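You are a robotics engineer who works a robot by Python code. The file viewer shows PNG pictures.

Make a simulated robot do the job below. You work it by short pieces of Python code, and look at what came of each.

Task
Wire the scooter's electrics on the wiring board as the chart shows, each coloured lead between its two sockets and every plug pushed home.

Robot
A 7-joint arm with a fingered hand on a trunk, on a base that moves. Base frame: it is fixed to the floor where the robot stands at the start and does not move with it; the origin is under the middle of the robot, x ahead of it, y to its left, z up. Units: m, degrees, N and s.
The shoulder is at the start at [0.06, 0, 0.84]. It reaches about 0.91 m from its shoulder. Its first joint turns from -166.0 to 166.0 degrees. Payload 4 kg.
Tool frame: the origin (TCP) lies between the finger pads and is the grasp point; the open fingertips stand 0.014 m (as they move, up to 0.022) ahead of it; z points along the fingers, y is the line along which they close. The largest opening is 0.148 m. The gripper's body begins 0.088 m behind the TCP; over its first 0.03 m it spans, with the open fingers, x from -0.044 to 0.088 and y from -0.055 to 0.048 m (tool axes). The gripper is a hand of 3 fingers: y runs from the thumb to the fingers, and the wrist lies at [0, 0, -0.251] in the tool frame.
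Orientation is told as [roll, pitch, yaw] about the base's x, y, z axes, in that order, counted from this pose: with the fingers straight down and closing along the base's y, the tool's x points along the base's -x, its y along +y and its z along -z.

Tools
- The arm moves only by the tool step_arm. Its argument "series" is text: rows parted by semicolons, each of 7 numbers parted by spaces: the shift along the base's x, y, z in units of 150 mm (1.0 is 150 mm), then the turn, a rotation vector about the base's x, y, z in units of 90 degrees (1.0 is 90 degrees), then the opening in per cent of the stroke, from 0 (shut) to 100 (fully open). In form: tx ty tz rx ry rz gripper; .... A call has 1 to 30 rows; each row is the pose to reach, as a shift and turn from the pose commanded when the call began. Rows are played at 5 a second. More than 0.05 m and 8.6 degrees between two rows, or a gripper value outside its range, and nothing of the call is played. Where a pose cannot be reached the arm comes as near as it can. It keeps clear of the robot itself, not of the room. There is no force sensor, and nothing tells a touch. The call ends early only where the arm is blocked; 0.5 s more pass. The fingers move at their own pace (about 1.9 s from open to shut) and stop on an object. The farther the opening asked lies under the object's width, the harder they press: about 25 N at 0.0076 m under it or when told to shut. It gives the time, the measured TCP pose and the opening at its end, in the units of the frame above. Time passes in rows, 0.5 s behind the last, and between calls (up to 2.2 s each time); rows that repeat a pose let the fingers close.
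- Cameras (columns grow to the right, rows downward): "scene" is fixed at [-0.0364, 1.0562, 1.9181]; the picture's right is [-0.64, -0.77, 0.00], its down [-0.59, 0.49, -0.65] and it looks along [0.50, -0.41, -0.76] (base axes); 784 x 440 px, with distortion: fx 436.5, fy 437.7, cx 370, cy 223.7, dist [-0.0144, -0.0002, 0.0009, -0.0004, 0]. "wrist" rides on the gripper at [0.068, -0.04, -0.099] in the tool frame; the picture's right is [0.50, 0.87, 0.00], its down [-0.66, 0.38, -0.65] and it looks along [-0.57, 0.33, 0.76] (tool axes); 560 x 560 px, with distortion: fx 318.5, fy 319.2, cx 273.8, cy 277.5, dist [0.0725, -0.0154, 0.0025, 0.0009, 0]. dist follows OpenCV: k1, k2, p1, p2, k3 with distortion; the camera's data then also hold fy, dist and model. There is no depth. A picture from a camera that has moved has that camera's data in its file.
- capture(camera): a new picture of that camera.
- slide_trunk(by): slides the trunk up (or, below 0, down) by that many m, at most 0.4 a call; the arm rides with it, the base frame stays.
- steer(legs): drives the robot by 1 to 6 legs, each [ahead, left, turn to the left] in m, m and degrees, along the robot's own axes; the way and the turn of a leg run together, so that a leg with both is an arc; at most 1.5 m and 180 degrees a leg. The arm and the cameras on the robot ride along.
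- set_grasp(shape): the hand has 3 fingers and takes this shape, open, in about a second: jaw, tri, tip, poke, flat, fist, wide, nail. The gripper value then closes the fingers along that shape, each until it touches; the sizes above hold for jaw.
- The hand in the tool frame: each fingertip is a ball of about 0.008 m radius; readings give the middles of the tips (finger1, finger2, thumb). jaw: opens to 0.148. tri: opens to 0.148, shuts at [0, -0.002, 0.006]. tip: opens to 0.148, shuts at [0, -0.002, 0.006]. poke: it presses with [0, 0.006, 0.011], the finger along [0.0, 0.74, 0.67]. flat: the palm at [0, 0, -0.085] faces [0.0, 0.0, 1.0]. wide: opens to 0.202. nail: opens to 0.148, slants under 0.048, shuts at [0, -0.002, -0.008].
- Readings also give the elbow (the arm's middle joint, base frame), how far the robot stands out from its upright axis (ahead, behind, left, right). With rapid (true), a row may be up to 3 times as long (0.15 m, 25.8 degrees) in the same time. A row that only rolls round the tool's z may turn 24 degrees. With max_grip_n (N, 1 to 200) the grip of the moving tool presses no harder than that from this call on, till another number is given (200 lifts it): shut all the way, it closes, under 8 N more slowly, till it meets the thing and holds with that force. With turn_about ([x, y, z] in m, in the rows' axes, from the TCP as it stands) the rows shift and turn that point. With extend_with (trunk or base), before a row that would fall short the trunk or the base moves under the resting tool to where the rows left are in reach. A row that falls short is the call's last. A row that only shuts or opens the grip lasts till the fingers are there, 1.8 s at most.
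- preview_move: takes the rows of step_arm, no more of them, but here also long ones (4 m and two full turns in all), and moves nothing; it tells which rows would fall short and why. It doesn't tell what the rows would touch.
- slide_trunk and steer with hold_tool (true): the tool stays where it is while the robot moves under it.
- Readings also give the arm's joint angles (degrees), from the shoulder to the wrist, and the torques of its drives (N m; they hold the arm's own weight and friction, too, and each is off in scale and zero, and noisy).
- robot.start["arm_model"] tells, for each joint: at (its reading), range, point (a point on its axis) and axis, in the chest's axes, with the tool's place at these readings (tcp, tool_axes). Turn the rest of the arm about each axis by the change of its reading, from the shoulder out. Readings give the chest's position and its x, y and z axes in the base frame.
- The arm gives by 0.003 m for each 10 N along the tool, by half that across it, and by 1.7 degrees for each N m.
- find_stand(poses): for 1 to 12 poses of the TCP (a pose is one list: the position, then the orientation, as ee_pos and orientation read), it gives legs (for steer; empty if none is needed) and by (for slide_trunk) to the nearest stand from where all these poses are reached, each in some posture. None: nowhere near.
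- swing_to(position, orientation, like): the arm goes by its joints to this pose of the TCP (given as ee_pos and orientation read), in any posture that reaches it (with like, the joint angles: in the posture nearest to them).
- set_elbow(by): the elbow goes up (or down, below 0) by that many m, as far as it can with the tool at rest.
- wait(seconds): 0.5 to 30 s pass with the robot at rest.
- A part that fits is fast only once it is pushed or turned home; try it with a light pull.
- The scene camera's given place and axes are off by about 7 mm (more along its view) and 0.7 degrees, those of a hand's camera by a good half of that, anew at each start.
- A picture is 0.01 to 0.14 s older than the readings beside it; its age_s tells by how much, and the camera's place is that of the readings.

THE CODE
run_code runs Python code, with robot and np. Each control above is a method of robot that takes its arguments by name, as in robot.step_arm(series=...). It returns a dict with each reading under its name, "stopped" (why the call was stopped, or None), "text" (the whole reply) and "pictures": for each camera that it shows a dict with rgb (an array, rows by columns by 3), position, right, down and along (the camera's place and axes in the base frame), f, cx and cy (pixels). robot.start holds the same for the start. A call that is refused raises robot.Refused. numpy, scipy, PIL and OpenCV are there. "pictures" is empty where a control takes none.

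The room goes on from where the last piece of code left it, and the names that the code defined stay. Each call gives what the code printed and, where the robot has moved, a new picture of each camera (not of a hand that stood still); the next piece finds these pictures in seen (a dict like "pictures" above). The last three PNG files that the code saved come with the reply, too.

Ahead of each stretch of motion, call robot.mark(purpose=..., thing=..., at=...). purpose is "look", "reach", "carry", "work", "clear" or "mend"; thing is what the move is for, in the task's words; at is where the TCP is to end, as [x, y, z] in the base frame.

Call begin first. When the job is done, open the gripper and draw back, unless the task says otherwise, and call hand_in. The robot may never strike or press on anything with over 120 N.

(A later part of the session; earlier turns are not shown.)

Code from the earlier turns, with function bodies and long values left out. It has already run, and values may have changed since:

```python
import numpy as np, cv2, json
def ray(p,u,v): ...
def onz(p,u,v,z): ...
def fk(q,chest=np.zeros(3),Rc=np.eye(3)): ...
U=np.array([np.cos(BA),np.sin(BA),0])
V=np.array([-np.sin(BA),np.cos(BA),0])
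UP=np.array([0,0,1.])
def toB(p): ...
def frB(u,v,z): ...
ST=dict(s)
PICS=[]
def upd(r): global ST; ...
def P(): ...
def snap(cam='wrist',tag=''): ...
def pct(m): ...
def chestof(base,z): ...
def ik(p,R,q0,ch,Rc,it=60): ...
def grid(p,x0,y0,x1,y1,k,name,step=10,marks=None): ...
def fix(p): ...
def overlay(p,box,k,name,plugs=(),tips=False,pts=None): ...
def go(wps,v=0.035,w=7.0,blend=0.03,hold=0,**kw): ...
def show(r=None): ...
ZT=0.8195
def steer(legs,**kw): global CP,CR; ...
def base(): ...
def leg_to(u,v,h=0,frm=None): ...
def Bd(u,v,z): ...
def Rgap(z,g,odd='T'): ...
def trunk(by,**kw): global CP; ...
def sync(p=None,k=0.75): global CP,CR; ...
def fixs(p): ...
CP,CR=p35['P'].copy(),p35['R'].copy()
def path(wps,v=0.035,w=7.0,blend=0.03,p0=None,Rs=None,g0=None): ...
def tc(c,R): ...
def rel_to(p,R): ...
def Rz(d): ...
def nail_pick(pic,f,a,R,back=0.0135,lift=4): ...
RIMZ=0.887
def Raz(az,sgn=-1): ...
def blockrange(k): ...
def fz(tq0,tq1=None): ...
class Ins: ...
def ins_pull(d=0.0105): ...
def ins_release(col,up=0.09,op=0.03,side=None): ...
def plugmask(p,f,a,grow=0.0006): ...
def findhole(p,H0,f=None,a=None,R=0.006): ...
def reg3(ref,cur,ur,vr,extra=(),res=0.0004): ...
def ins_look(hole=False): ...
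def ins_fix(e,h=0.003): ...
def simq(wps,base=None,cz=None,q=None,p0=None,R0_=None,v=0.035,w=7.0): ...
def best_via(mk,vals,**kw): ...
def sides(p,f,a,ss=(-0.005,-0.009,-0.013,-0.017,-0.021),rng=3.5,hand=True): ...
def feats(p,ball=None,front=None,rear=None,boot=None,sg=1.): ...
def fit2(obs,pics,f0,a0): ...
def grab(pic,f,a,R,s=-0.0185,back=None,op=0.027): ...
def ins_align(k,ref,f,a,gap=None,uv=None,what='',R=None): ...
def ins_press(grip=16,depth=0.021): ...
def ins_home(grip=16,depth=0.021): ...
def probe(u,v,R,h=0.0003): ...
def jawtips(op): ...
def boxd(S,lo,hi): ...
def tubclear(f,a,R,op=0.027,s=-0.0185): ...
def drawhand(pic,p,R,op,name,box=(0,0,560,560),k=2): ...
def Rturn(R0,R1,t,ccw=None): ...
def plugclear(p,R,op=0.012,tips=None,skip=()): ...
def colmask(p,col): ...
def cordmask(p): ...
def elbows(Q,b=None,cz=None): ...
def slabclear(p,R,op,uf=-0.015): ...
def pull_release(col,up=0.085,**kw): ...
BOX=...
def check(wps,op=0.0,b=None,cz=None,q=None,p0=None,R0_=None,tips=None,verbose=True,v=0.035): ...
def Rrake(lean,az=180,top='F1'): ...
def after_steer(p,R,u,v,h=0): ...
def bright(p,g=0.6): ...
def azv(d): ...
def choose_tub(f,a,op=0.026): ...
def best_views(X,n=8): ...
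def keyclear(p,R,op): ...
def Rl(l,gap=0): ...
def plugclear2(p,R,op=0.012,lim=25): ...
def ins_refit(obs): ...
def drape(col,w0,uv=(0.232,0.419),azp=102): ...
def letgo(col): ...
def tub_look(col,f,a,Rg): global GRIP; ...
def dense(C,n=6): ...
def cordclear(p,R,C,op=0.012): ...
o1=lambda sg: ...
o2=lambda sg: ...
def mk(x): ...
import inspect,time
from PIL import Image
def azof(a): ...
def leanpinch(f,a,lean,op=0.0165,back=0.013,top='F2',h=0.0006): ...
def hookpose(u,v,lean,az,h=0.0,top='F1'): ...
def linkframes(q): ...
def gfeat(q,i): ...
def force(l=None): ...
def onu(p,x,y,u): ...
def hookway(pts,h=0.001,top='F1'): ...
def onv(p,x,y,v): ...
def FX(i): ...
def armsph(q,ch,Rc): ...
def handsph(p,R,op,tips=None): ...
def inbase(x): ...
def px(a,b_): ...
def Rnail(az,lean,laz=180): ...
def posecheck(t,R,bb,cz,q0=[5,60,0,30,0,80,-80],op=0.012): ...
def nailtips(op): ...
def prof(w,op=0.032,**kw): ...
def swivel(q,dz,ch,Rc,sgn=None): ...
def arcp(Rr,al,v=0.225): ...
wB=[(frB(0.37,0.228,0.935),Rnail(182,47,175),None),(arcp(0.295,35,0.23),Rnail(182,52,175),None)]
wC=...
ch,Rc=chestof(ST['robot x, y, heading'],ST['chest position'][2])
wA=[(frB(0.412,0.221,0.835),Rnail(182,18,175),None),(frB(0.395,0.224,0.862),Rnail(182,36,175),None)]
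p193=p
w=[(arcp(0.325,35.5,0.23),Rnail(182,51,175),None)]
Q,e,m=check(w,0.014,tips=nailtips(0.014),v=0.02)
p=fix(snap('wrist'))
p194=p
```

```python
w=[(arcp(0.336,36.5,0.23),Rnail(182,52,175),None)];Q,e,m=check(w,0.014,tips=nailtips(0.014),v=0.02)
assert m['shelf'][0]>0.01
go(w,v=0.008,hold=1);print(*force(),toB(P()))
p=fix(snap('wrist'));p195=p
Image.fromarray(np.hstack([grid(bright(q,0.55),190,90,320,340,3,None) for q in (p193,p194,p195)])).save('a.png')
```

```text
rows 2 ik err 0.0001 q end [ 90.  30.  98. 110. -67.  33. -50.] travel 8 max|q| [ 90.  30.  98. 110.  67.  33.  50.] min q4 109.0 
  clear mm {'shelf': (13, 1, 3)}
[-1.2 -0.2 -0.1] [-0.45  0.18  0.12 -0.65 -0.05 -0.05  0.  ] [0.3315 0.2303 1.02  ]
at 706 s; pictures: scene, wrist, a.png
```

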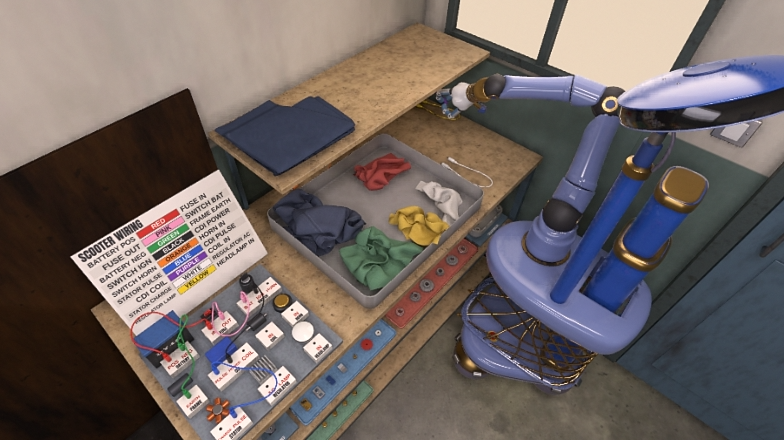

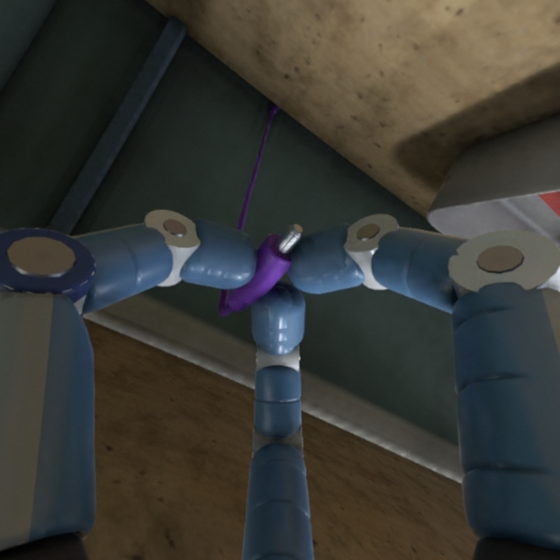

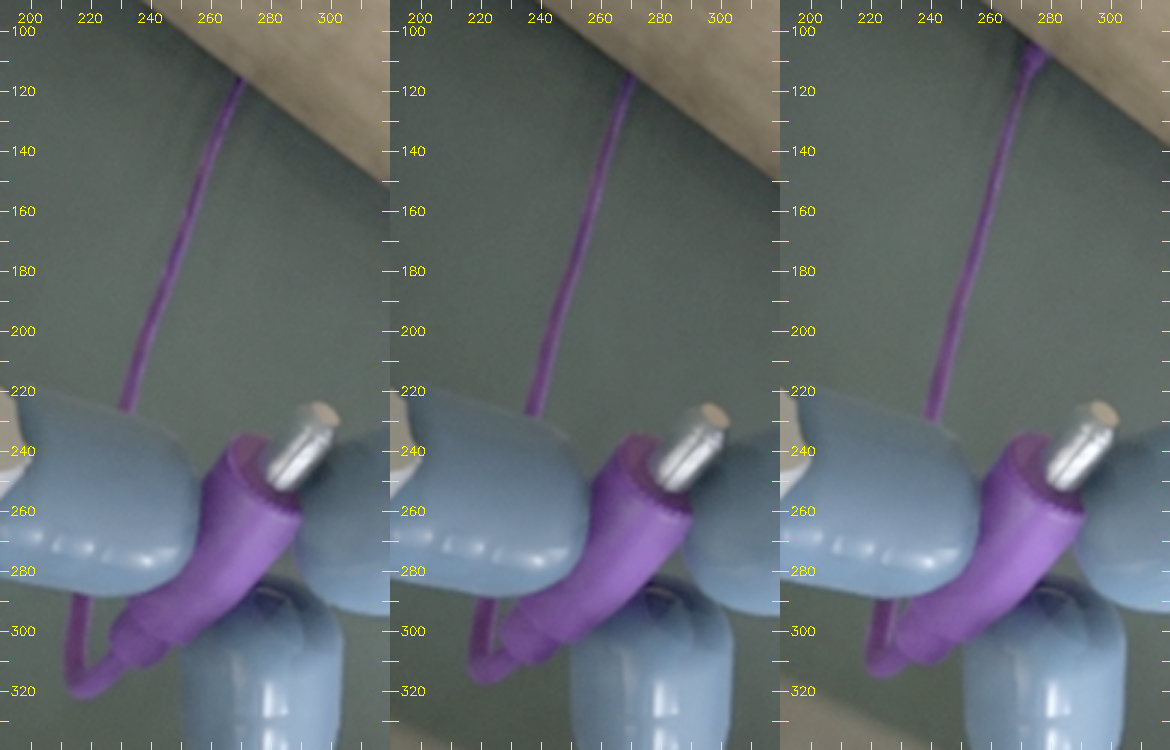

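```python
w=[(arcp(0.347,36.5,0.23),Rnail(182,51,175),None)];Q,e,m=check(w,0.014,tips=nailtips(0.014),v=0.02)
assert m['shelf'][0]>0.01
go(w,v=0.008,hold=1);print(*force(),toB(P()))
p=fix(snap('wrist'));p196=p
Image.fromarray(np.hstack([grid(bright(q,0.55),190,80,320,340,4,None) for q in (p195,p196)])).save('a.png')
```

```text
rows 1 ik err 0.0 q end [ 92.  31. 101. 109. -65.  35. -52.] travel 12 max|q| [ 92.  31. 101. 109.  66.  35.  52.] min q4 109.0 
  clear mm {'shelf': (11, 0, 3)}
[-0.1 -0.5 -0.7] [-0.52 -0.07  0.37 -0.45 -0.01 -0.03 -0.03] [0.3221 0.2304 1.0265]
at 709 s; pictures: scene, wrist, a.png
```

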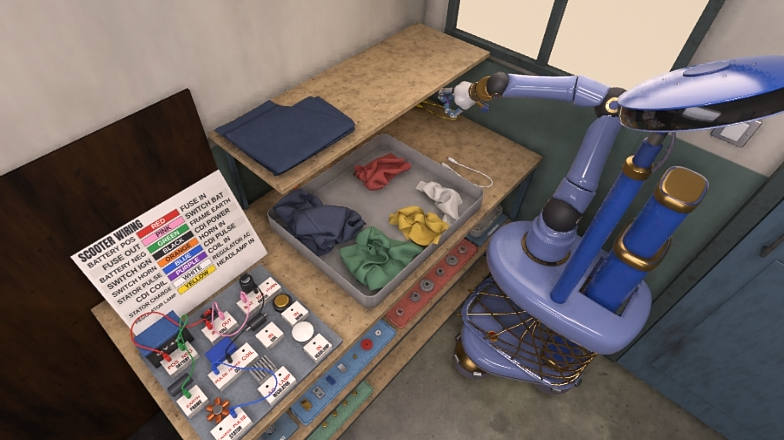

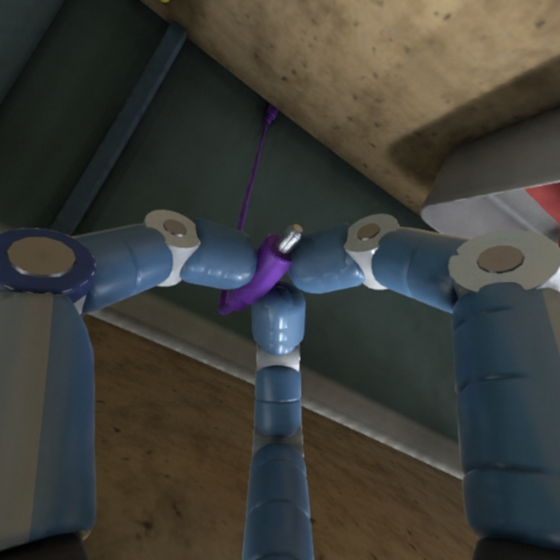

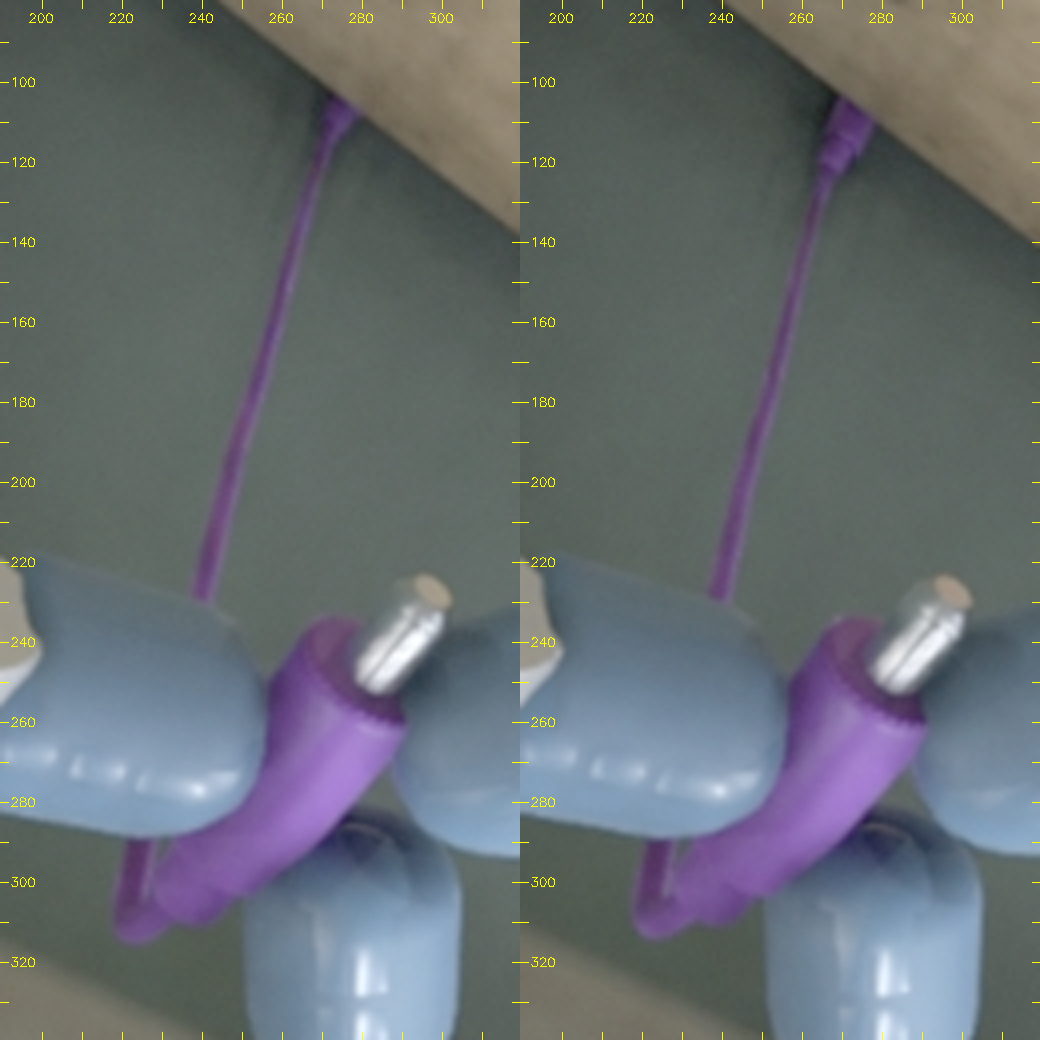

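```python
w=[(frB(0.295,0.23,1.04),Rnail(182,46,175),None),(frB(0.255,0.23,1.045),Rnail(182,35,175),None),(frB(0.215,0.23,1.03),Rnail(180,24,175),None)]
Q,e,m=check(w,0.014,tips=nailtips(0.014),v=0.02)
assert m['shelf'][0]>0.009 and m['window'][0]>0.02
go(w,v=0.016,w=5,blend=0.01,hold=1);print(*force(),toB(P()),toB(ST['elbow']))
p=fix(snap('wrist'));p197=p
```

```text
rows 8 ik err 0.0001 q end [ 95.  35. 112. 100. -43.  72. -67.] travel 103 max|q| [ 95.  35. 112. 110.  64.  72.  67.] min q4 100.0 
  clear mm {'shelf': (12, 0, 3)}
[-0.  -0.2 -0.4] [-0.35  0.54  0.16 -0.33  0.02  0.03 -0.03] [0.2149 0.2306 1.0314] [-0.1934  0.1393  1.2069]
at 714 s; pictures: scene, wrist
```

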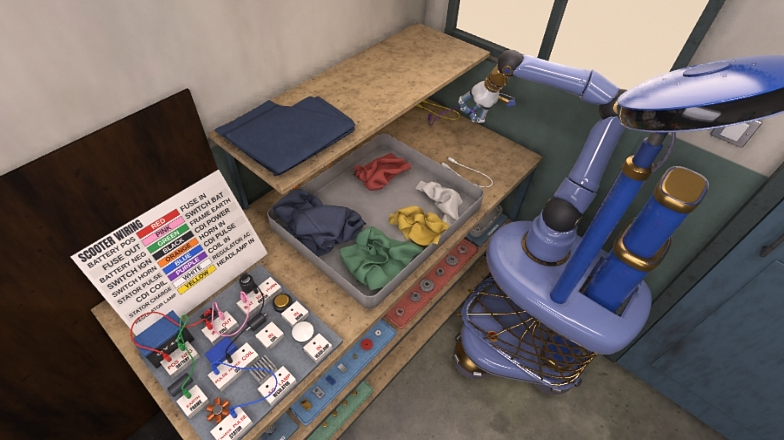

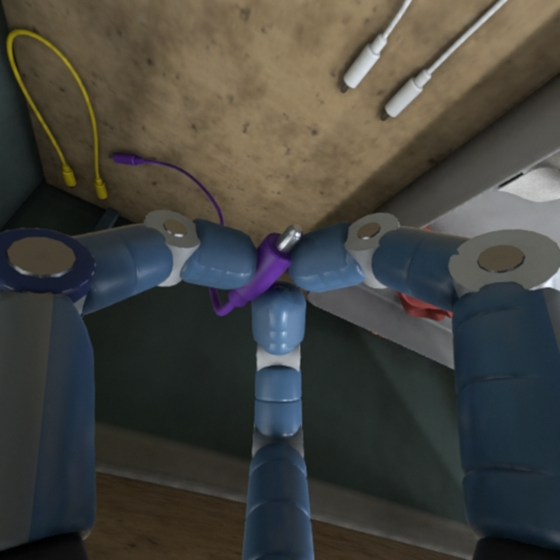

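```python
robot.mark(purpose='carry',thing='purple lead plug (to the tub rim)',at=list(map(float,frB(0.232,0.419,0.8935))))
ch,Rc=chestof(ST['robot x, y, heading'],ST['chest position'][2]);q,el=swivel(ST['joint angles'],0.035,ch,Rc);print(q.round(0),el)
steer([leg_to(-0.39,0.335,1.0)]);print(base())
upd(robot.set_elbow(by=0.1));show();print(toB(ST['elbow']))
trunk(1.058-ST['chest position'][2],hold_tool=True);show();print(toB(ST['elbow']))
p=fix(snap('wrist'));p198=p
```

```text
[106.  20. 109. 100. -25.  64. -82.] [-0.209  0.21   1.242]
[-0.3841  0.3347  1.1   ]
t 716.6 stopped None B [0.104  0.2389 1.0314] ori [-2.1, -23.7, 5.8] open 0.0141 meas-cmd mm [-0.5  0.2  1.7] [0.1 0.2 0.1]
  q [112.5, 14.4, 109.5, 99.8, -16.1, 61.5, -88.5] tq [0.03, -0.41, 2.51, -7.23, -0.03, -0.65, -0.02] chest z 0.9227
  tips [[12.0, 6.3, -9.6], [-8.9, 5.8, -9.4], [-0.1, -17.3, -9.3]]
[-0.3209  0.2564  1.2502]
t 719.1 stopped None B [0.1048 0.2393 1.0293] ori [-2.0, -23.6, 5.8] open 0.0141 meas-cmd mm [ 0.3  0.7 -0.4] [0.2 0.4 0.2]
  q [94.7, 11.6, 85.6, 119.1, -15.9, 36.9, -88.9] tq [0.54, -2.89, 2.41, -7.12, 0.04, -0.47, -0.05] chest z 1.0576
  tips [[12.0, 6.3, -9.6], [-8.9, 5.8, -9.4], [-0.1, -17.3, -9.3]]
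[-0.2961  0.2655  1.3846]
at 719 s; pictures: scene, wrist
```

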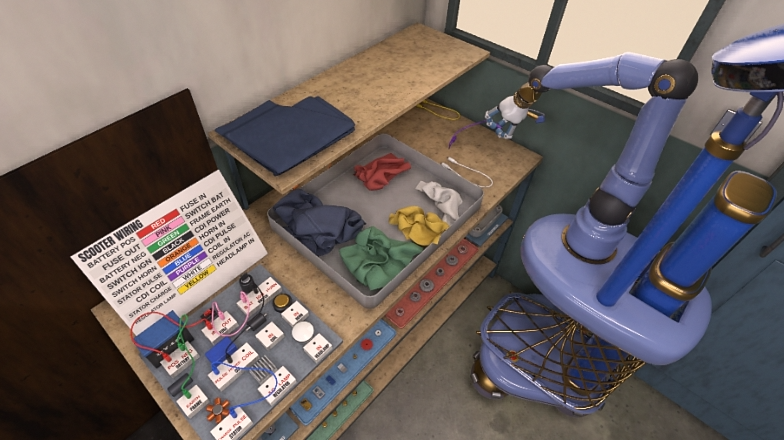

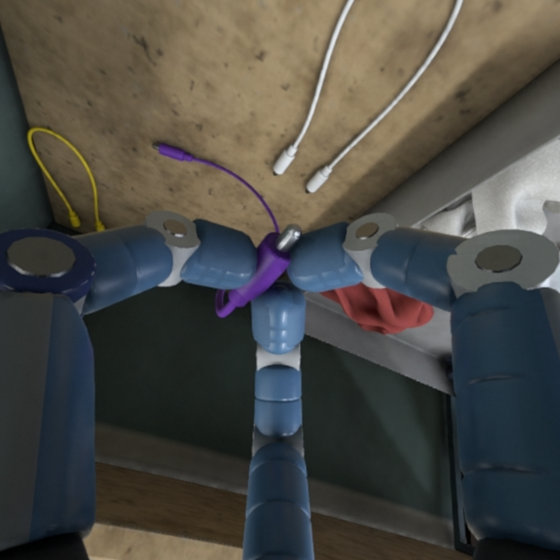

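```python
def drape(col,w0,uv=(0.230,0.419),azp=102,run=True):
    Rd=Rnail(azp,5);pe=frB(*uv,0.8935)
    w=w0+[(frB(uv[0]-0.002,0.39,0.922),Rnail(azp+w0[-1][3] if len(w0[-1])>3 else azp,6),None),(frB(uv[0]+0.001,uv[1]+0.007,0.908),Rd,None),(pe,Rd,None)]
    w=[x[:3] for x in w];Q,e,m=check(w,0.014,tips=nailtips(0.014),v=0.025)
    if not run: return Q
    assert m['shelf'][0]>0.01 and e<0.002
    robot.mark(purpose='carry',thing=col+' lead plug (hang over tub rim to regrip end-on)',at=list(map(float,pe)))
    go(w,v=0.025,blend=0.012,hold=1);show()
def tubclear(f,a,R,op=0.027,s=-0.0185):
    S=handsph(tc(f+s*a,R),R,op);rim=boxd(S,(0.03,0.370,0.8),(0.47,0.373,RIMZ)).min();sh=boxd(S,*BOX['shelf']).min()
    cord=np.array([toB(f-a*x) for x in np.linspace(0.034,0.06,5)]);cd=(np.linalg.norm(S[:,None,:3]-cord[None],axis=2)-S[:,3:4]).min()-0.002
    return np.round([rim*1e3,sh*1e3,cd*1e3,np.degrees(np.arccos(a@R[:,2]))],1)
w0=[(frB(0.16,0.29,0.985),Rnail(145,12),None),(frB(0.21,0.35,0.945),Rnail(118,8),None,7)]
Q=drape('purple',w0,run=False)
ch,Rc=chestof(ST['robot x, y, heading'],ST['chest position'][2])
for q in Q[::2]: pts=fk(q,ch,Rc)[2];print(q.round(0),toB(pts[3]).round(3),toB(pts[5]).round(3))
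print('far plug',toB(onz(p,157,147,ZT+0.006)).round(3),toB(onz(p,193,159,ZT+0.006)).round(3))
```

```text
rows 16 ik err 0.0002 q end [ 14.  45.  35.  82. -30.  56.  17.] travel 349 max|q| [ 95.  45.  86. 119.  30.  58.  89.] min q4 82.0 
  clear mm {'shelf': (29, 14, 3), 'tubR': (27, 15, 1)}
[ 95.  12.  86. 119. -16.  37. -89.] [-0.292  0.263  1.387] [0.007 0.247 1.26 ]
[ 81.  12.  75. 117. -18.  38. -79.] [-0.276  0.264  1.385] [0.022 0.259 1.254]
[ 63.  18.  62. 112. -25.  44. -58.] [-0.237  0.244  1.372] [0.061 0.276 1.245]
[ 51.  25.  54. 105. -27.  49. -42.] [-0.198  0.234  1.355] [0.099 0.289 1.233]
[ 40.  30.  48.  99. -29.  52. -25.] [-0.16   0.238  1.338] [0.133 0.313 1.217]
[ 30.  35.  43.  93. -30.  55. -10.] [-0.124  0.252  1.318] [0.165 0.343 1.198]
[ 22.  40.  39.  86. -30.  57.   3.] [-0.092  0.272  1.296] [0.192 0.377 1.179]
[ 15.  44.  36.  82. -30.  58.  14.] [-0.071  0.294  1.279] [0.207 0.414 1.159]
[ 14.  45.  35.  82. -30.  56.  17.] [-0.065  0.298  1.273] [0.208 0.419 1.143]
far plug [0.308 0.139 0.826] [0.298 0.178 0.826]
at 719 s; pictures: none, as the robot has not moved
```

```python
sync(p198)
drape('purple',w0)
p=fix(snap('wrist'));p199=p;s199=fixs(snap('scene'));grid(bright(s199,0.8),400,120,500,200,10,'a.png')
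```

```text
rows 16 ik err 0.0002 q end [ 14.  45.  35.  82. -30.  56.  17.] travel 349 max|q| [ 95.  45.  86. 119.  30.  58.  89.] min q4 82.0 
  clear mm {'shelf': (29, 14, 3), 'tubR': (27, 15, 1)}
t 722.8 stopped None B [0.2292 0.4182 0.8914] ori [5.3, -1.1, -71.7] open 0.0144 meas-cmd mm [-0.7 -0.9 -2.1] [ 0.1 -0.4 -0. ]
  q [14.0, 45.8, 34.5, 82.2, -30.7, 55.8, 16.6] tq [0.81, -12.38, 4.34, -5.47, 0.05, -0.21, -0.05] chest z 1.0585
  tips [[10.6, 7.5, -9.4], [-8.5, 6.8, -8.8], [-0.5, -16.7, -7.8]]
at 723 s; pictures: scene, wrist, a.png
```

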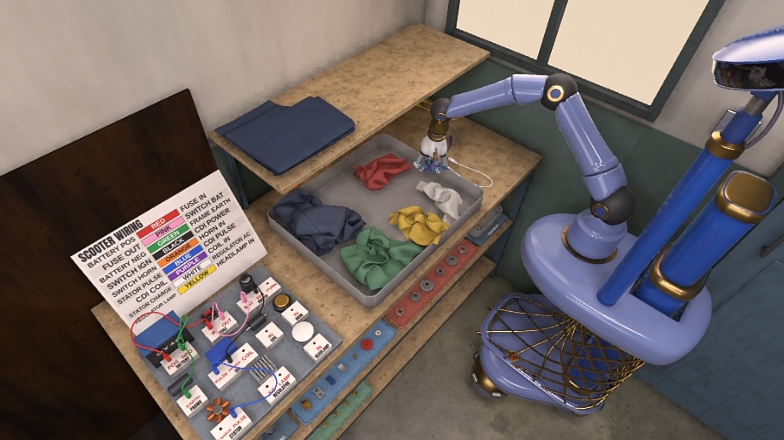

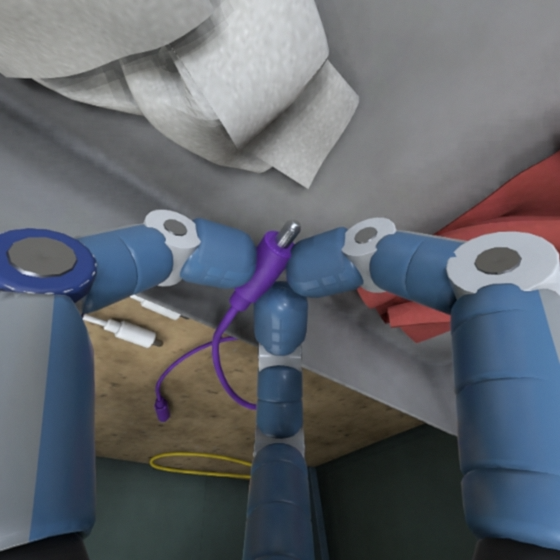

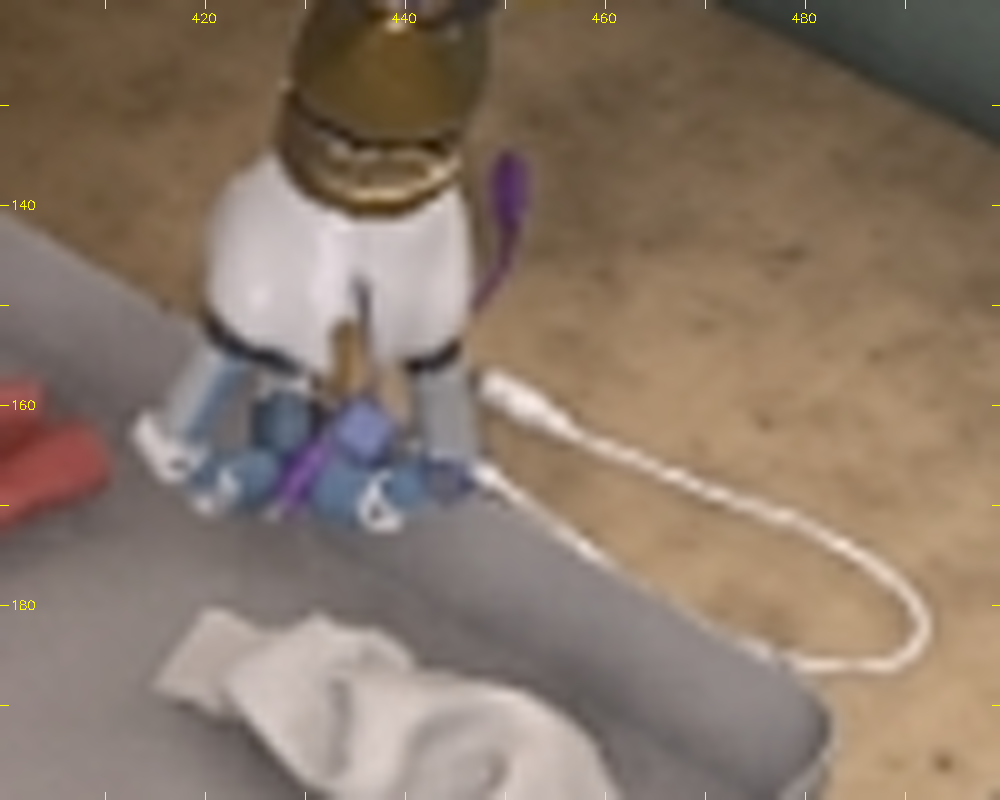

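```python
def cordw(p,pts,col):
    im=p['rgb'].astype(float);sc_=col(im);o=[]
    from scipy.ndimage import map_coordinates as mc
    for i,q in enumerate(pts):
        q=np.array(q,float);t=np.array(pts[min(i+1,len(pts)-1)],float)-pts[max(i-1,0)];t/=np.linalg.norm(t);n=np.array([-t[1],t[0]]);ds=np.arange(-10,10.01,0.25)
        pr=np.mean([mc(sc_,[(q[1]+ds*n[1]+k*t[1]),(q[0]+ds*n[0]+k*t[0])],order=1) for k in (-1,0,1)],0);bg=np.median(np.r_[pr[:6],pr[-6:]]);m=pr>bg+0.5*(pr.max()-bg)
        o.append((q+ds[m].mean()*n,m.sum()*0.25))
    return o
pts=[(226,322),(218,345),(219,368),(228,389),(243,402),(252,406)]
for q,w_ in cordw(p,pts,lambda im:im[...,2]-im[...,1]):
    o,d=ray(p,*q);dist=0.0033*318.5/w_/(d@np.array(p['along'])/np.linalg.norm(d));print(q.round(0),w_,toB(o+d/np.linalg.norm(d)*dist).round(3))
pts=[(228,339),(205,346),(185,357),(168,371),(159,388)]
for q,w_ in cordw(p,pts,lambda im:im[...,2]-im[...,1]): print(q.round(0),w_,toB(onz(p,*q,ZT+0.003)).round(3))
grid(bright(p,0.7),140,290,320,440,6,'a.png')
Image.fromarray(np.hstack([PICS[i]['rgb'] for i in (253,255)])).save('b.png')
```

```text
[225. 322.] 8.75 [0.226 0.394 0.904]
[213. 344.] 9.5 [0.222 0.393 0.915]
[218. 368.] 6.25 [0.255 0.346 0.89 ]
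[228. 389.] 6.0 [0.268 0.338 0.894]
[243. 403.] 5.75 [0.282 0.333 0.896]
[252. 406.] 5.75 [0.286 0.336 0.898]
[228. 337.] 4.5 [0.297 0.294 0.822]
[205. 346.] 4.25 [0.289 0.273 0.822]
[184. 356.] 4.25 [0.284 0.251 0.822]
[167. 370.] 4.5 [0.283 0.223 0.822]
[157. 387.] 5.0 [0.291 0.192 0.822]
at 723 s; pictures: a.png, b.png
```

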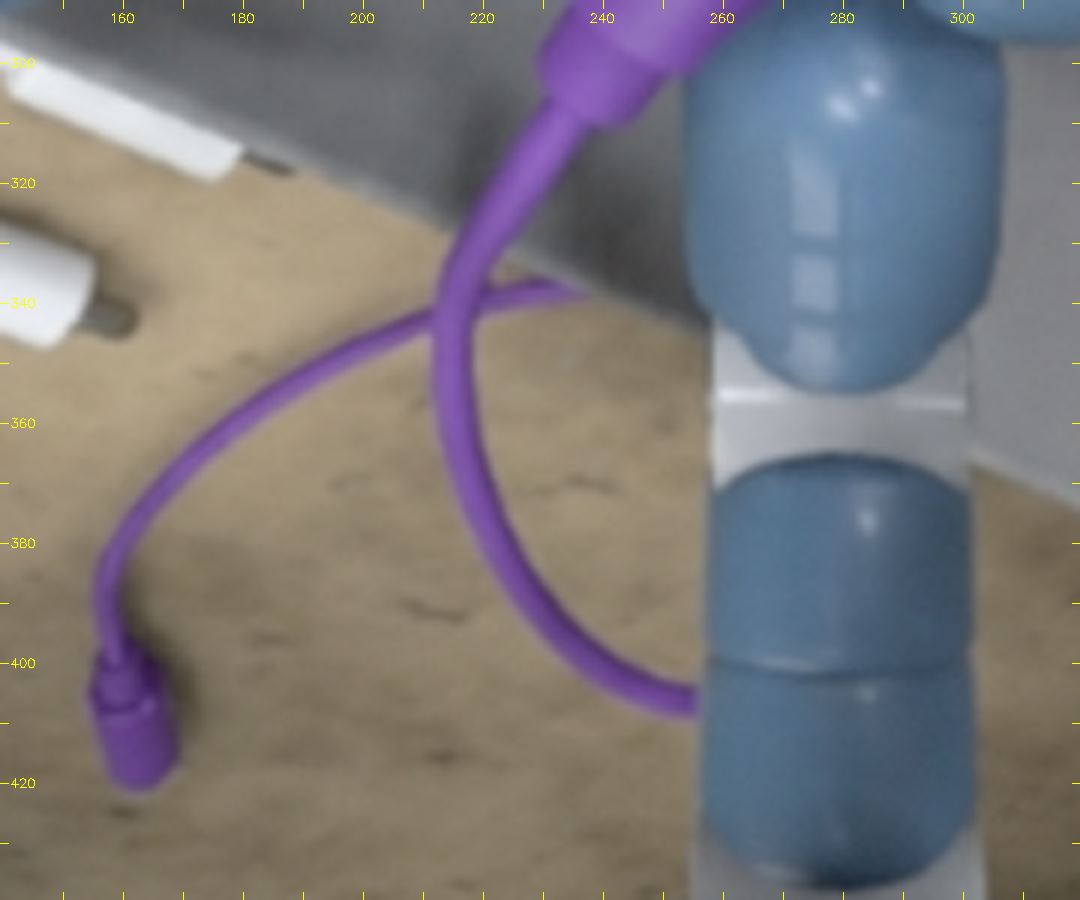

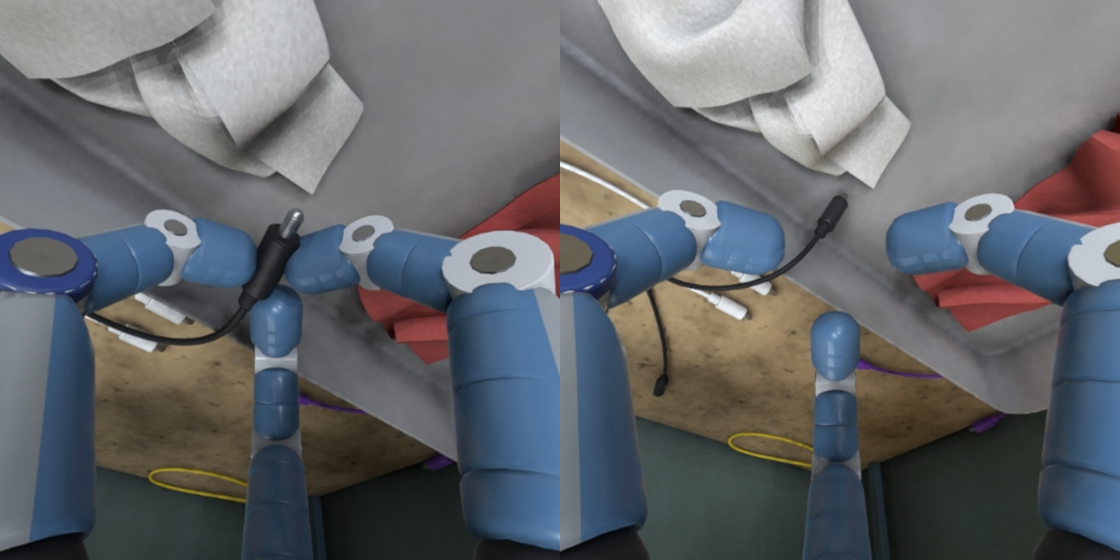

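```python
p,s=letgo('purple');p200,s200=p,s
```

```text
t 725.9 stopped None B [0.2122 0.4286 0.9452] ori [4.9, -1.0, -71.6] open 0.039 meas-cmd mm [-0.9  0.5  0.2] [0. 0. 0.]
  q [14.6, 39.7, 36.5, 82.9, -27.2, 61.0, 15.9] tq [0.23, -11.11, 4.17, -6.66, 0.07, 0.05, -0.01] chest z 1.0585
  tips [[23.7, 14.3, -7.4], [-23.6, 13.9, -7.6], [-0.1, -27.8, -8.3]]
at 726 s; pictures: scene, wrist, b.png, a.png
```

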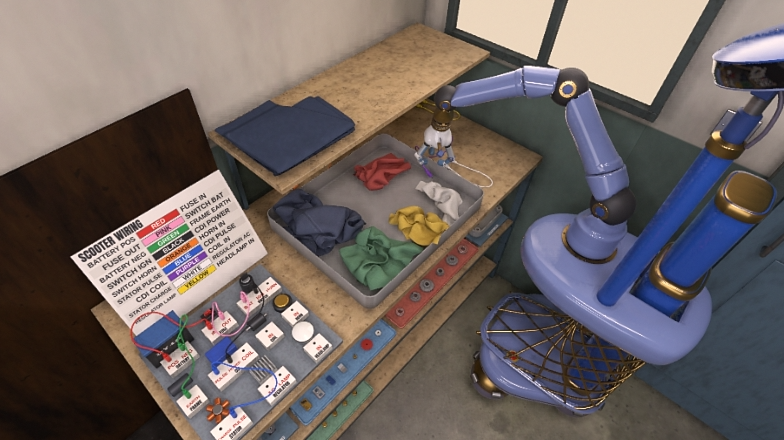

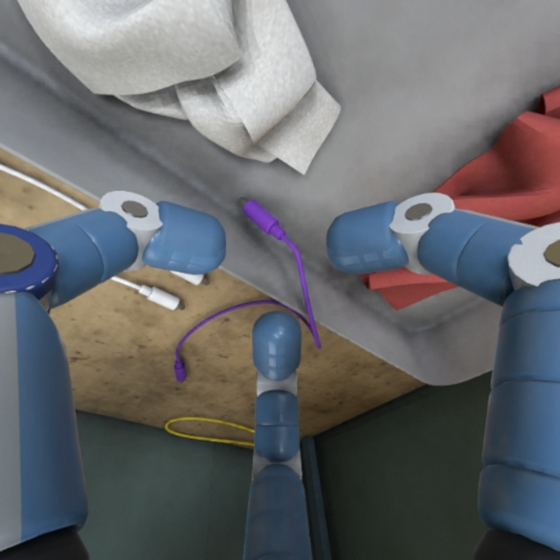

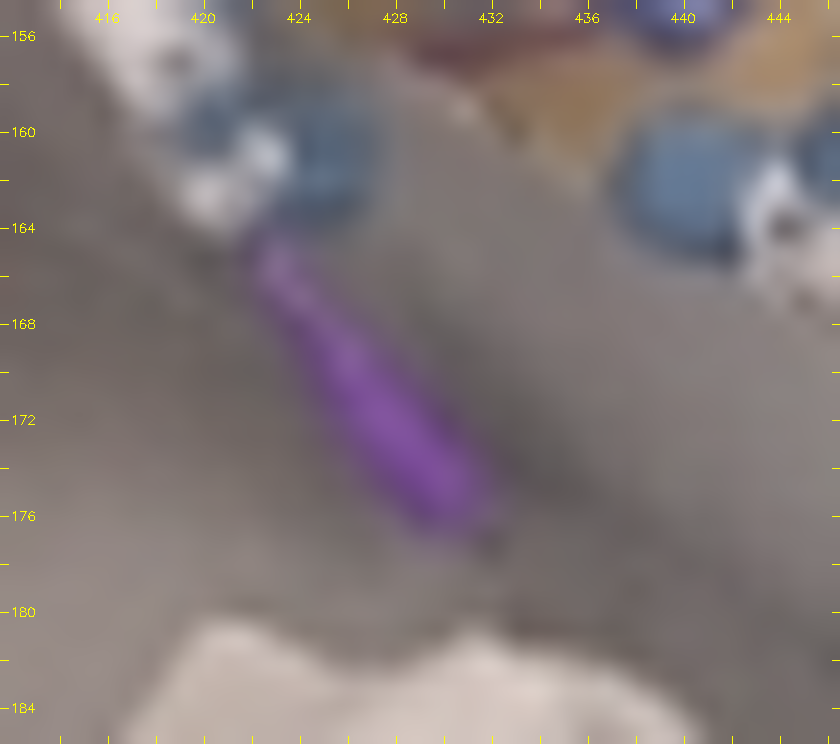

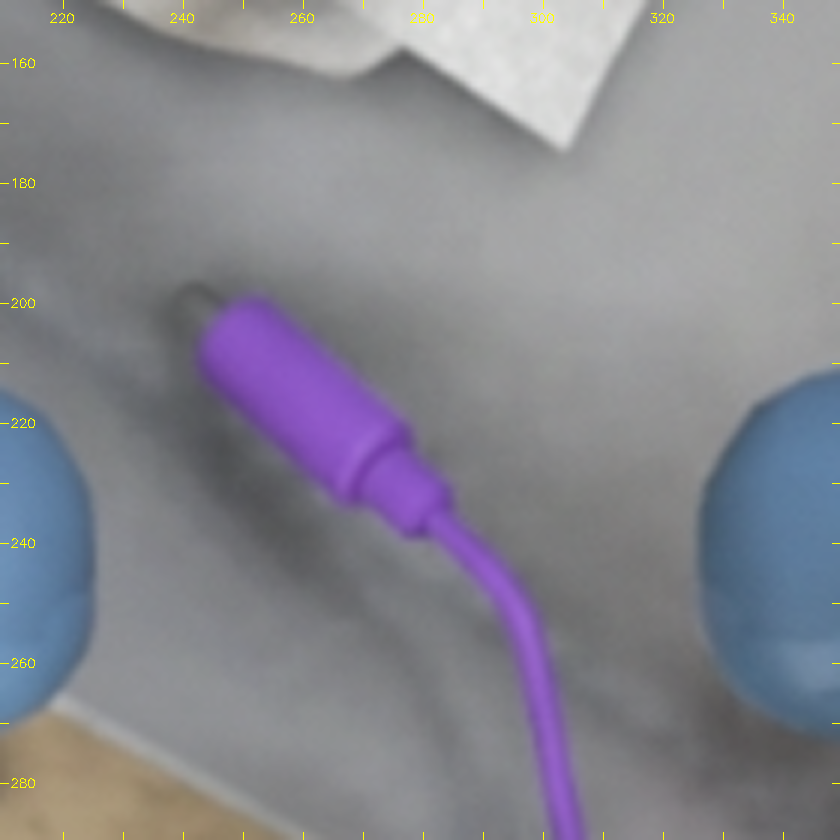

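```python
obs=feats(p,ball=(242,200),front=(249.5,206),rear=(271.5,226.5),boot=(278.7,233.5))+feats(s,ball=(431.7,176.8),front=(430.3,175.3),boot=(425.3,168.8),sg=0.6)
f,a=fit2(obs,[p],frB(0.22,0.39,0.835),Bd(-0.4,0.1,-0.9))
overlay(bright(p,0.8),(215,175,325,285),7,'a.png',plugs=[(f,a)])
print('ball',toB(f+0.007*a))
Rg=choose_tub(f,a)
```

```text
widths [15.2 15.8 16.5 16.2 17.2]
res [ 0.8  0.1 -0.6 -0.4  0.5  0.3  0.4 -0.3 -0.5  1.3  0.1  1.1  0.   1.1  1.5  0.4  0.5  0.2  1.2  0.5] sd mm [1.3 1.2 2.7] deg [1.7 2.3]
front [0.2345 0.388  0.827 ] axis [-0.5976 -0.2467 -0.7629] grasp pt [0.2459 0.3927 0.8415]
ball [0.2303 0.3863 0.8216]
lu,lv,gap,rim,shelf,cord,theta [-0.1   0.45  0.    1.   27.    3.8  32.  ]
at 726 s; pictures: a.png
```

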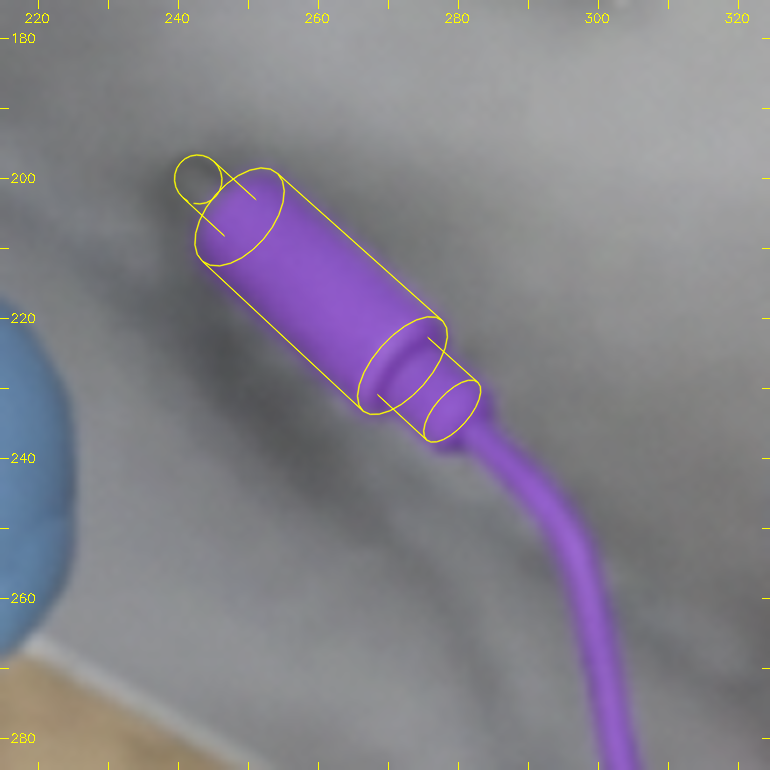

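```python
o_,d_=ray(p,249.5,206);f=f+(np.array(p['position'])-f)*(0.8252-(f+0.007*a)[2])/(p['position'][2]-f[2]);print(toB(f),toB(f+0.007*a))
CORD=np.array([toB(f-a*0.0335),toB(f-a*0.048),toB(onz(p,298,256,0.874)),toB(onz(p,303,283,0.886)),toB(onz(p,310,312,0.892))]);print(CORD.round(3))
def choose2(f,a,CORD,op=0.026,lus=np.arange(-0.35,0.51,0.05),lvs=np.arange(0.2,0.81,0.05),gs=range(-36,37,6),top=6):
    o=[];ch,Rc=chestof(ST['robot x, y, heading'],ST['chest position'][2]);C=dense(CORD)
    for lu in lus:
        for lv in lvs:
            for g in gs:
                R=Rgap(Bd(lu,-lv,-1),Rz(g)@-V);t=tc(f-0.0185*a,R);S=handsph(t,R,op)
                r=boxd(S,(0.03,0.370,0.8),(0.47,0.373,RIMZ)).min()*1e3;th=np.degrees(np.arccos(a@R[:,2]))
                cd=((np.linalg.norm(S[:,None,:3]-C[None],axis=2)-S[:,3:4]).min()-0.002)*1e3;fl=(S[:,2]-S[:,3]).min()*1e3-823
                o.append((min(r,4)*2+min(cd,6)*0.8+min(fl,4)-0.35*th-0.8*max(th-35,0),lu,lv,g,r,cd,fl,th))
    out=[]
    for b in sorted(o,reverse=True)[:150]:
        R=Rgap(Bd(b[1],-b[2],-1),Rz(b[3])@-V);t=tc(f-0.0185*a,R);q,e,pts=ik(t,R,ST['joint angles'],ch,Rc,it=100)
        sh=boxd(np.r_[handsph(t+0.03*UP,R,op),armsph(ik(t+0.03*UP,R,q,ch,Rc)[0],ch,Rc)],*BOX['shelf']).min()*1e3
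        if e<0.001 and q[3]>18 and sh>8: out.append((b,R));print(np.round(b,2),'shelf',round(sh),q.round(0))
        if len(out)>=top: break
    return out[0][1]
Rg=choose2(f,a,CORD)
```

```text
[0.2331 0.3896 0.8305] [0.2289 0.3879 0.8252]
[[0.253 0.398 0.856]
 [0.262 0.401 0.867]
 [0.265 0.401 0.874]
 [0.275 0.393 0.886]
 [0.295 0.38  0.892]]
[ 2.12 -0.3   0.6   6.    1.37  6.65  3.38 25.13] shelf 8 [-14.  77.   5.  27. -29. 100.  97.]
[ 1.63 -0.3   0.7   0.    3.48  3.56  1.45 27.51] shelf 18 [-16.  79.   3.  24. -30. 102. 104.]
[ 1.61 -0.3   0.75  0.    3.67  4.25  0.92 28.73] shelf 23 [-17.  80.   2.  23. -32. 103. 103.]
[ 1.6  -0.3   0.65  0.    3.29  2.75  2.02 26.3 ] shelf 13 [-15.  78.   3.  26. -29. 101. 104.]
[ 1.57 -0.3   0.6   0.    3.1   1.92  2.63 25.13] shelf 8 [-14.  77.   4.  27. -28. 100. 104.]
[ 1.51 -0.3   0.65  6.    1.56  6.56  2.79 26.3 ] shelf 13 [-15.  78.   4.  26. -30. 101.  97.]
at 726 s; pictures: none, as the robot has not moved
```

```python
def plugpts(f,a): return np.array([np.r_[toB(f-a*x),0.006 if x<=0.026 else 0.004] for x in np.linspace(0,0.033,9)])
def wayclear(w,f,a,CORD,op,**kw):
    rows=path(w,v=0.006,w=3,blend=0.005,p0=kw.get('p0',CP),Rs=kw.get('R0_',CR));C=dense(CORD);PP=plugpts(f,a);o=[]
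    for t,R,g in rows:
        S=handsph(t,R,op)
        o.append([boxd(S,(0.03,0.370,0.8),(0.47,0.373,RIMZ)).min(),(np.linalg.norm(S[:,None,:3]-C[None],axis=2)-S[:,3:4]).min()-0.002,(np.linalg.norm(S[:,None,:3]-PP[None,:,:3],axis=2)-S[:,3:4]-PP[None,:,3]).min()])
    return (np.array(o).min(0)*1e3).round(1)
Rg=Rgap(Bd(-0.27,-0.65,-1),Rz(3)@-V);cg=tc(f-0.0185*a,Rg);Rk=Rgap(Bd(-0.08,-0.55,-1),Rz(3)@-V)
best=[]
for du in np.arange(-0.03,0.021,0.005):
    for dv in np.arange(0.0,0.035,0.005):
        pl=cg+0.046*UP+dv*V+du*U
        c_=wayclear([(cg+0.018*UP+0.4*dv*V+0.5*du*U,Rg,None),(cg,Rg,None)],f,a,CORD,0.028,p0=pl,R0_=Rk);best.append((min(c_[0],2)+min(c_[1],5)+min(c_[2],5),du,dv,c_))
for b_ in sorted(best,key=lambda x:-x[0])[:6]: print(np.round(b_[:3],3),b_[3])
```

```text
[8.5   0.02  0.035] [1.9 2.2 4.4]
[8.   0.02 0.03] [1.9 1.3 4.8]
[7.1   0.02  0.025] [1.9 0.3 4.9]
[5.6  0.02 0.02] [ 1.9 -1.2  4.9]
[4.9   0.015 0.035] [ 1.9 -0.3  3.3]
[4.3   0.015 0.03 ] [ 1.9 -1.3  3.7]
at 726 s; pictures: none, as the robot has not moved
```

```python
best=[]
for g in (3,8):
  Rg=Rgap(Bd(-0.27,-0.65,-1),Rz(g)@-V);cg=tc(f-0.0185*a,Rg)
  for lu in (0.15,0.05):
   Rk=Rgap(Bd(lu,-0.7,-1),Rz(g)@-V)
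   for du in (0.0,0.008,0.016):
    for dv in (0.03,0.04,0.05):
     for dz in (0.03,0.04):
      for mid in ((0.008,0.012,0.012),(0.006,0.016,0.008),(0.011,0.016,0.014)):
        pl=cg+dz*UP+dv*V+du*U;w=[(cg+Bd(*mid),Rturn(Rk,Rg,0.8),None),(cg,Rg,None)]
        c_=wayclear(w,f,a,CORD,0.028,p0=pl,R0_=Rk);best.append((min(c_[0],2)+min(c_[1],5)+min(c_[2],5),g,lu,du,dv,dz,mid,c_))
ch,Rc=chestof(ST['robot x, y, heading'],ST['chest position'][2]);n=0
for b_ in sorted(best,key=lambda x:-x[0])[:12]:
    sc_,g,lu,du,dv,dz,mid,c_=b_;Rg=Rgap(Bd(-0.27,-0.65,-1),Rz(g)@-V);cg=tc(f-0.0185*a,Rg);Rk=Rgap(Bd(lu,-0.7,-1),Rz(g)@-V);pl=cg+dz*UP+dv*V+du*U
    Q,e,m=check([(frB(0.22,0.44,0.925),Rturn(CR,Rk,(0.6,0.6)),None),(pl,Rk,None),(cg+Bd(*mid),Rturn(Rk,Rg,0.8),None),(cg,Rg,None)],0.028,verbose=False,v=0.012)
    print(b_[1:],'shelf',round(m['shelf'][0]*1e3),round(e,4),Q[-1].round(0))
```

```text
(3, 0.15, 0.0, 0.03, 0.03, (0.011, 0.016, 0.014), array([1.9, 4.2, 4.8])) shelf -48 0.6449 [ -1.  87.  78.  32. -99. 115. 112.]
(3, 0.15, 0.0, 0.03, 0.04, (0.011, 0.016, 0.014), array([1.9, 4.2, 4.8])) shelf -48 0.6389 [ -1.  87.  78.  32. -99. 115. 112.]
(3, 0.15, 0.0, 0.04, 0.03, (0.011, 0.016, 0.014), array([1.9, 4.2, 4.8])) shelf -48 0.6906 [ -22.   92.   72.    2. -103.  110.   88.]
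(3, 0.15, 0.0, 0.04, 0.04, (0.011, 0.016, 0.014), array([1.9, 4.2, 4.8])) shelf -48 0.6723 [ -1.  87.  78.  32. -99. 115. 112.]
(3, 0.15, 0.0, 0.05, 0.03, (0.011, 0.016, 0.014), array([1.9, 4.2, 4.8])) shelf -48 0.6761 [ -1.  87.  78.  32. -99. 115. 112.]
(3, 0.15, 0.0, 0.05, 0.04, (0.011, 0.016, 0.014), array([1.9, 4.2, 4.8])) shelf -48 0.6403 [ -1.  87.  78.  32. -99. 115. 112.]
(3, 0.15, 0.008, 0.03, 0.03, (0.011, 0.016, 0.014), array([1.9, 4.2, 4.8])) shelf -48 0.6915 [ -1.  87.  77.  32. -98. 115. 112.]
(3, 0.15, 0.008, 0.03, 0.04, (0.011, 0.016, 0.014), array([1.9, 4.2, 4.8])) shelf -48 0.6881 [ -1.  87.  78.  32. -99. 115. 112.]
(3, 0.15, 0.008, 0.04, 0.03, (0.011, 0.016, 0.014), array([1.9, 4.2, 4.8])) shelf -48 0.6883 [ -1.  86.  76.  32. -97. 114. 112.]
(3, 0.15, 0.008, 0.04, 0.04, (0.011, 0.016, 0.014), array([1.9, 4.2, 4.8])) shelf -48 0.6719 [ -22.   92.   71.    2. -102.  110.   88.]
(3, 0.15, 0.008, 0.05, 0.03, (0.011, 0.016, 0.014), array([1.9, 4.2, 4.8])) shelf -48 0.6828 [ -22.   92.   71.    2. -102.  110.   88.]
(3, 0.15, 0.008, 0.05, 0.04, (0.011, 0.016, 0.014), array([1.9, 4.2, 4.8])) shelf -48 0.6839 [ -1.  86.  76.  32. -97. 114. 112.]
at 726 s; pictures: none, as the robot has not moved
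```

```python
def Bo(u,v,z): return u*U+v*V+z*UP
t0=time.time();best=[]
for g in (3,8):
  Rg=Rgap(Bd(-0.27,-0.65,-1),Rz(g)@-V);cg=tc(f-0.0185*a,Rg)
  for lu in (0.12,):
   Rk=Rgap(Bd(lu,-0.7,-1),Rz(g)@-V)
   for du in (0.0,0.012):
    for dv in (0.03,0.045):
     for dz in (0.033,):
      for mid in ((0.008,0.012,0.012),(0.006,0.016,0.008),(0.011,0.016,0.014)):
        pl=cg+Bo(du,dv,dz);w=[(cg+Bo(*mid),Rturn(Rk,Rg,0.8),None),(cg,Rg,None)]
        c_=wayclear(w,f,a,CORD,0.028,p0=pl,R0_=Rk);best.append((min(c_[0],2)+min(c_[1],5)+min(c_[2],5),g,lu,du,dv,dz,mid,c_))
for b_ in sorted(best,key=lambda x:-x[0])[:8]:
    sc_,g,lu,du,dv,dz,mid,c_=b_;Rg=Rgap(Bd(-0.27,-0.65,-1),Rz(g)@-V);cg=tc(f-0.0185*a,Rg);Rk=Rgap(Bd(lu,-0.7,-1),Rz(g)@-V);pl=cg+Bo(du,dv,dz)
    Q,e,m=check([(frB(0.22,0.44,0.925),Rturn(CR,Rk,(0.6,0.6)),None),(pl,Rk,None),(cg+Bo(*mid),Rturn(Rk,Rg,0.8),None),(cg,Rg,None)],0.028,verbose=False,v=0.012)
    print(b_[1:],'shelf',round(m['shelf'][0]*1e3),round(e,4),Q[-1].round(0))
print(time.time()-t0)
```

```text
(3, 0.12, 0.012, 0.045, 0.033, (0.011, 0.016, 0.014), array([1.9, 3.9, 4.6])) shelf 19 0.0001 [-15.  75.   5.  32. -31.  97. 103.]
(8, 0.12, 0.012, 0.045, 0.033, (0.011, 0.016, 0.014), array([0.5, 5.5, 4.4])) shelf 19 0.0001 [-15.  75.   6.  32. -32.  97.  98.]
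(8, 0.12, 0.012, 0.03, 0.033, (0.011, 0.016, 0.014), array([0.5, 4.8, 4.4])) shelf 18 0.0002 [-15.  75.   6.  32. -31.  97.  98.]
(3, 0.12, 0.012, 0.03, 0.033, (0.011, 0.016, 0.014), array([1.9, 3. , 4.6])) shelf 18 0.0002 [-15.  75.   5.  32. -31.  97. 103.]
(8, 0.12, 0.012, 0.045, 0.033, (0.006, 0.016, 0.008), array([0.5, 4.8, 3.9])) shelf 21 0.0001 [-15.  75.   6.  32. -32.  97.  98.]
(8, 0.12, 0.0, 0.045, 0.033, (0.011, 0.016, 0.014), array([0.5, 4.3, 4.3])) shelf 21 0.0001 [-15.  75.   6.  32. -31.  97.  98.]
(3, 0.12, 0.0, 0.045, 0.033, (0.011, 0.016, 0.014), array([1.9, 2.4, 4.6])) shelf 21 0.0002 [-15.  75.   5.  32. -31.  97. 103.]
(8, 0.12, 0.012, 0.045, 0.033, (0.008, 0.012, 0.012), array([0.5, 3.3, 4.9])) shelf 20 0.0001 [-15.  75.   6.  32. -32.  97.  98.]
3.179464817047119
at 726 s; pictures: none, as the robot has not moved
```

```python
Rg=Rgap(Bd(-0.27,-0.65,-1),Rz(4)@-V);cg=tc(f-0.0185*a,Rg);Rk=Rgap(Bd(0.10,-0.7,-1),Rz(4)@-V);pl=cg+Bo(0.008,0.042,0.035)
robot.mark(purpose='reach',thing='purple lead plug',at=list(map(float,cg)))
upd(robot.set_grasp(shape='jaw'));GRIP=100.
w=[(frB(0.22,0.44,0.93),Rturn(CR,Rk,(0.6,0.6)),pct(0.028)),(pl,Rk,None)];check(w,0.028)
go(w,v=0.02,hold=2);show()
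p=fix(snap('wrist'));p201=p;overlay(bright(p,0.8),(220,130,380,290),6,'a.png',plugs=[(f,a)],pts=[frB(*c_) for c_ in CORD])
```

```text
rows 17 ik err 0.0001 q end [-22.  58.   2.  59. -36.  77. 124.] travel 258 max|q| [ 22.  58.  36.  85.  36.  77. 124.] min q4 59.0 
  clear mm {'shelf': (26, 14, 3), 'tubR': (41, 14, 1), 'bench': (39, 16, 2)}
t 730.8 stopped None B [0.2532 0.4391 0.8858] ori [35.3, 2.7, -169.3] open 0.028 meas-cmd mm [-0.2 -0.3  1.2] [-0.2  0.2  0.3]
  q [-22.3, 58.5, 0.7, 58.2, -35.4, 77.1, 122.8] tq [0.4, -14.42, -0.28, -6.24, -0.39, 0.29, 0.0] chest z 1.058
  tips [[19.4, 11.2, 5.4], [-18.5, 10.7, 5.7], [1.3, -22.2, 5.9]]
at 731 s; pictures: scene, wrist, a.png
```

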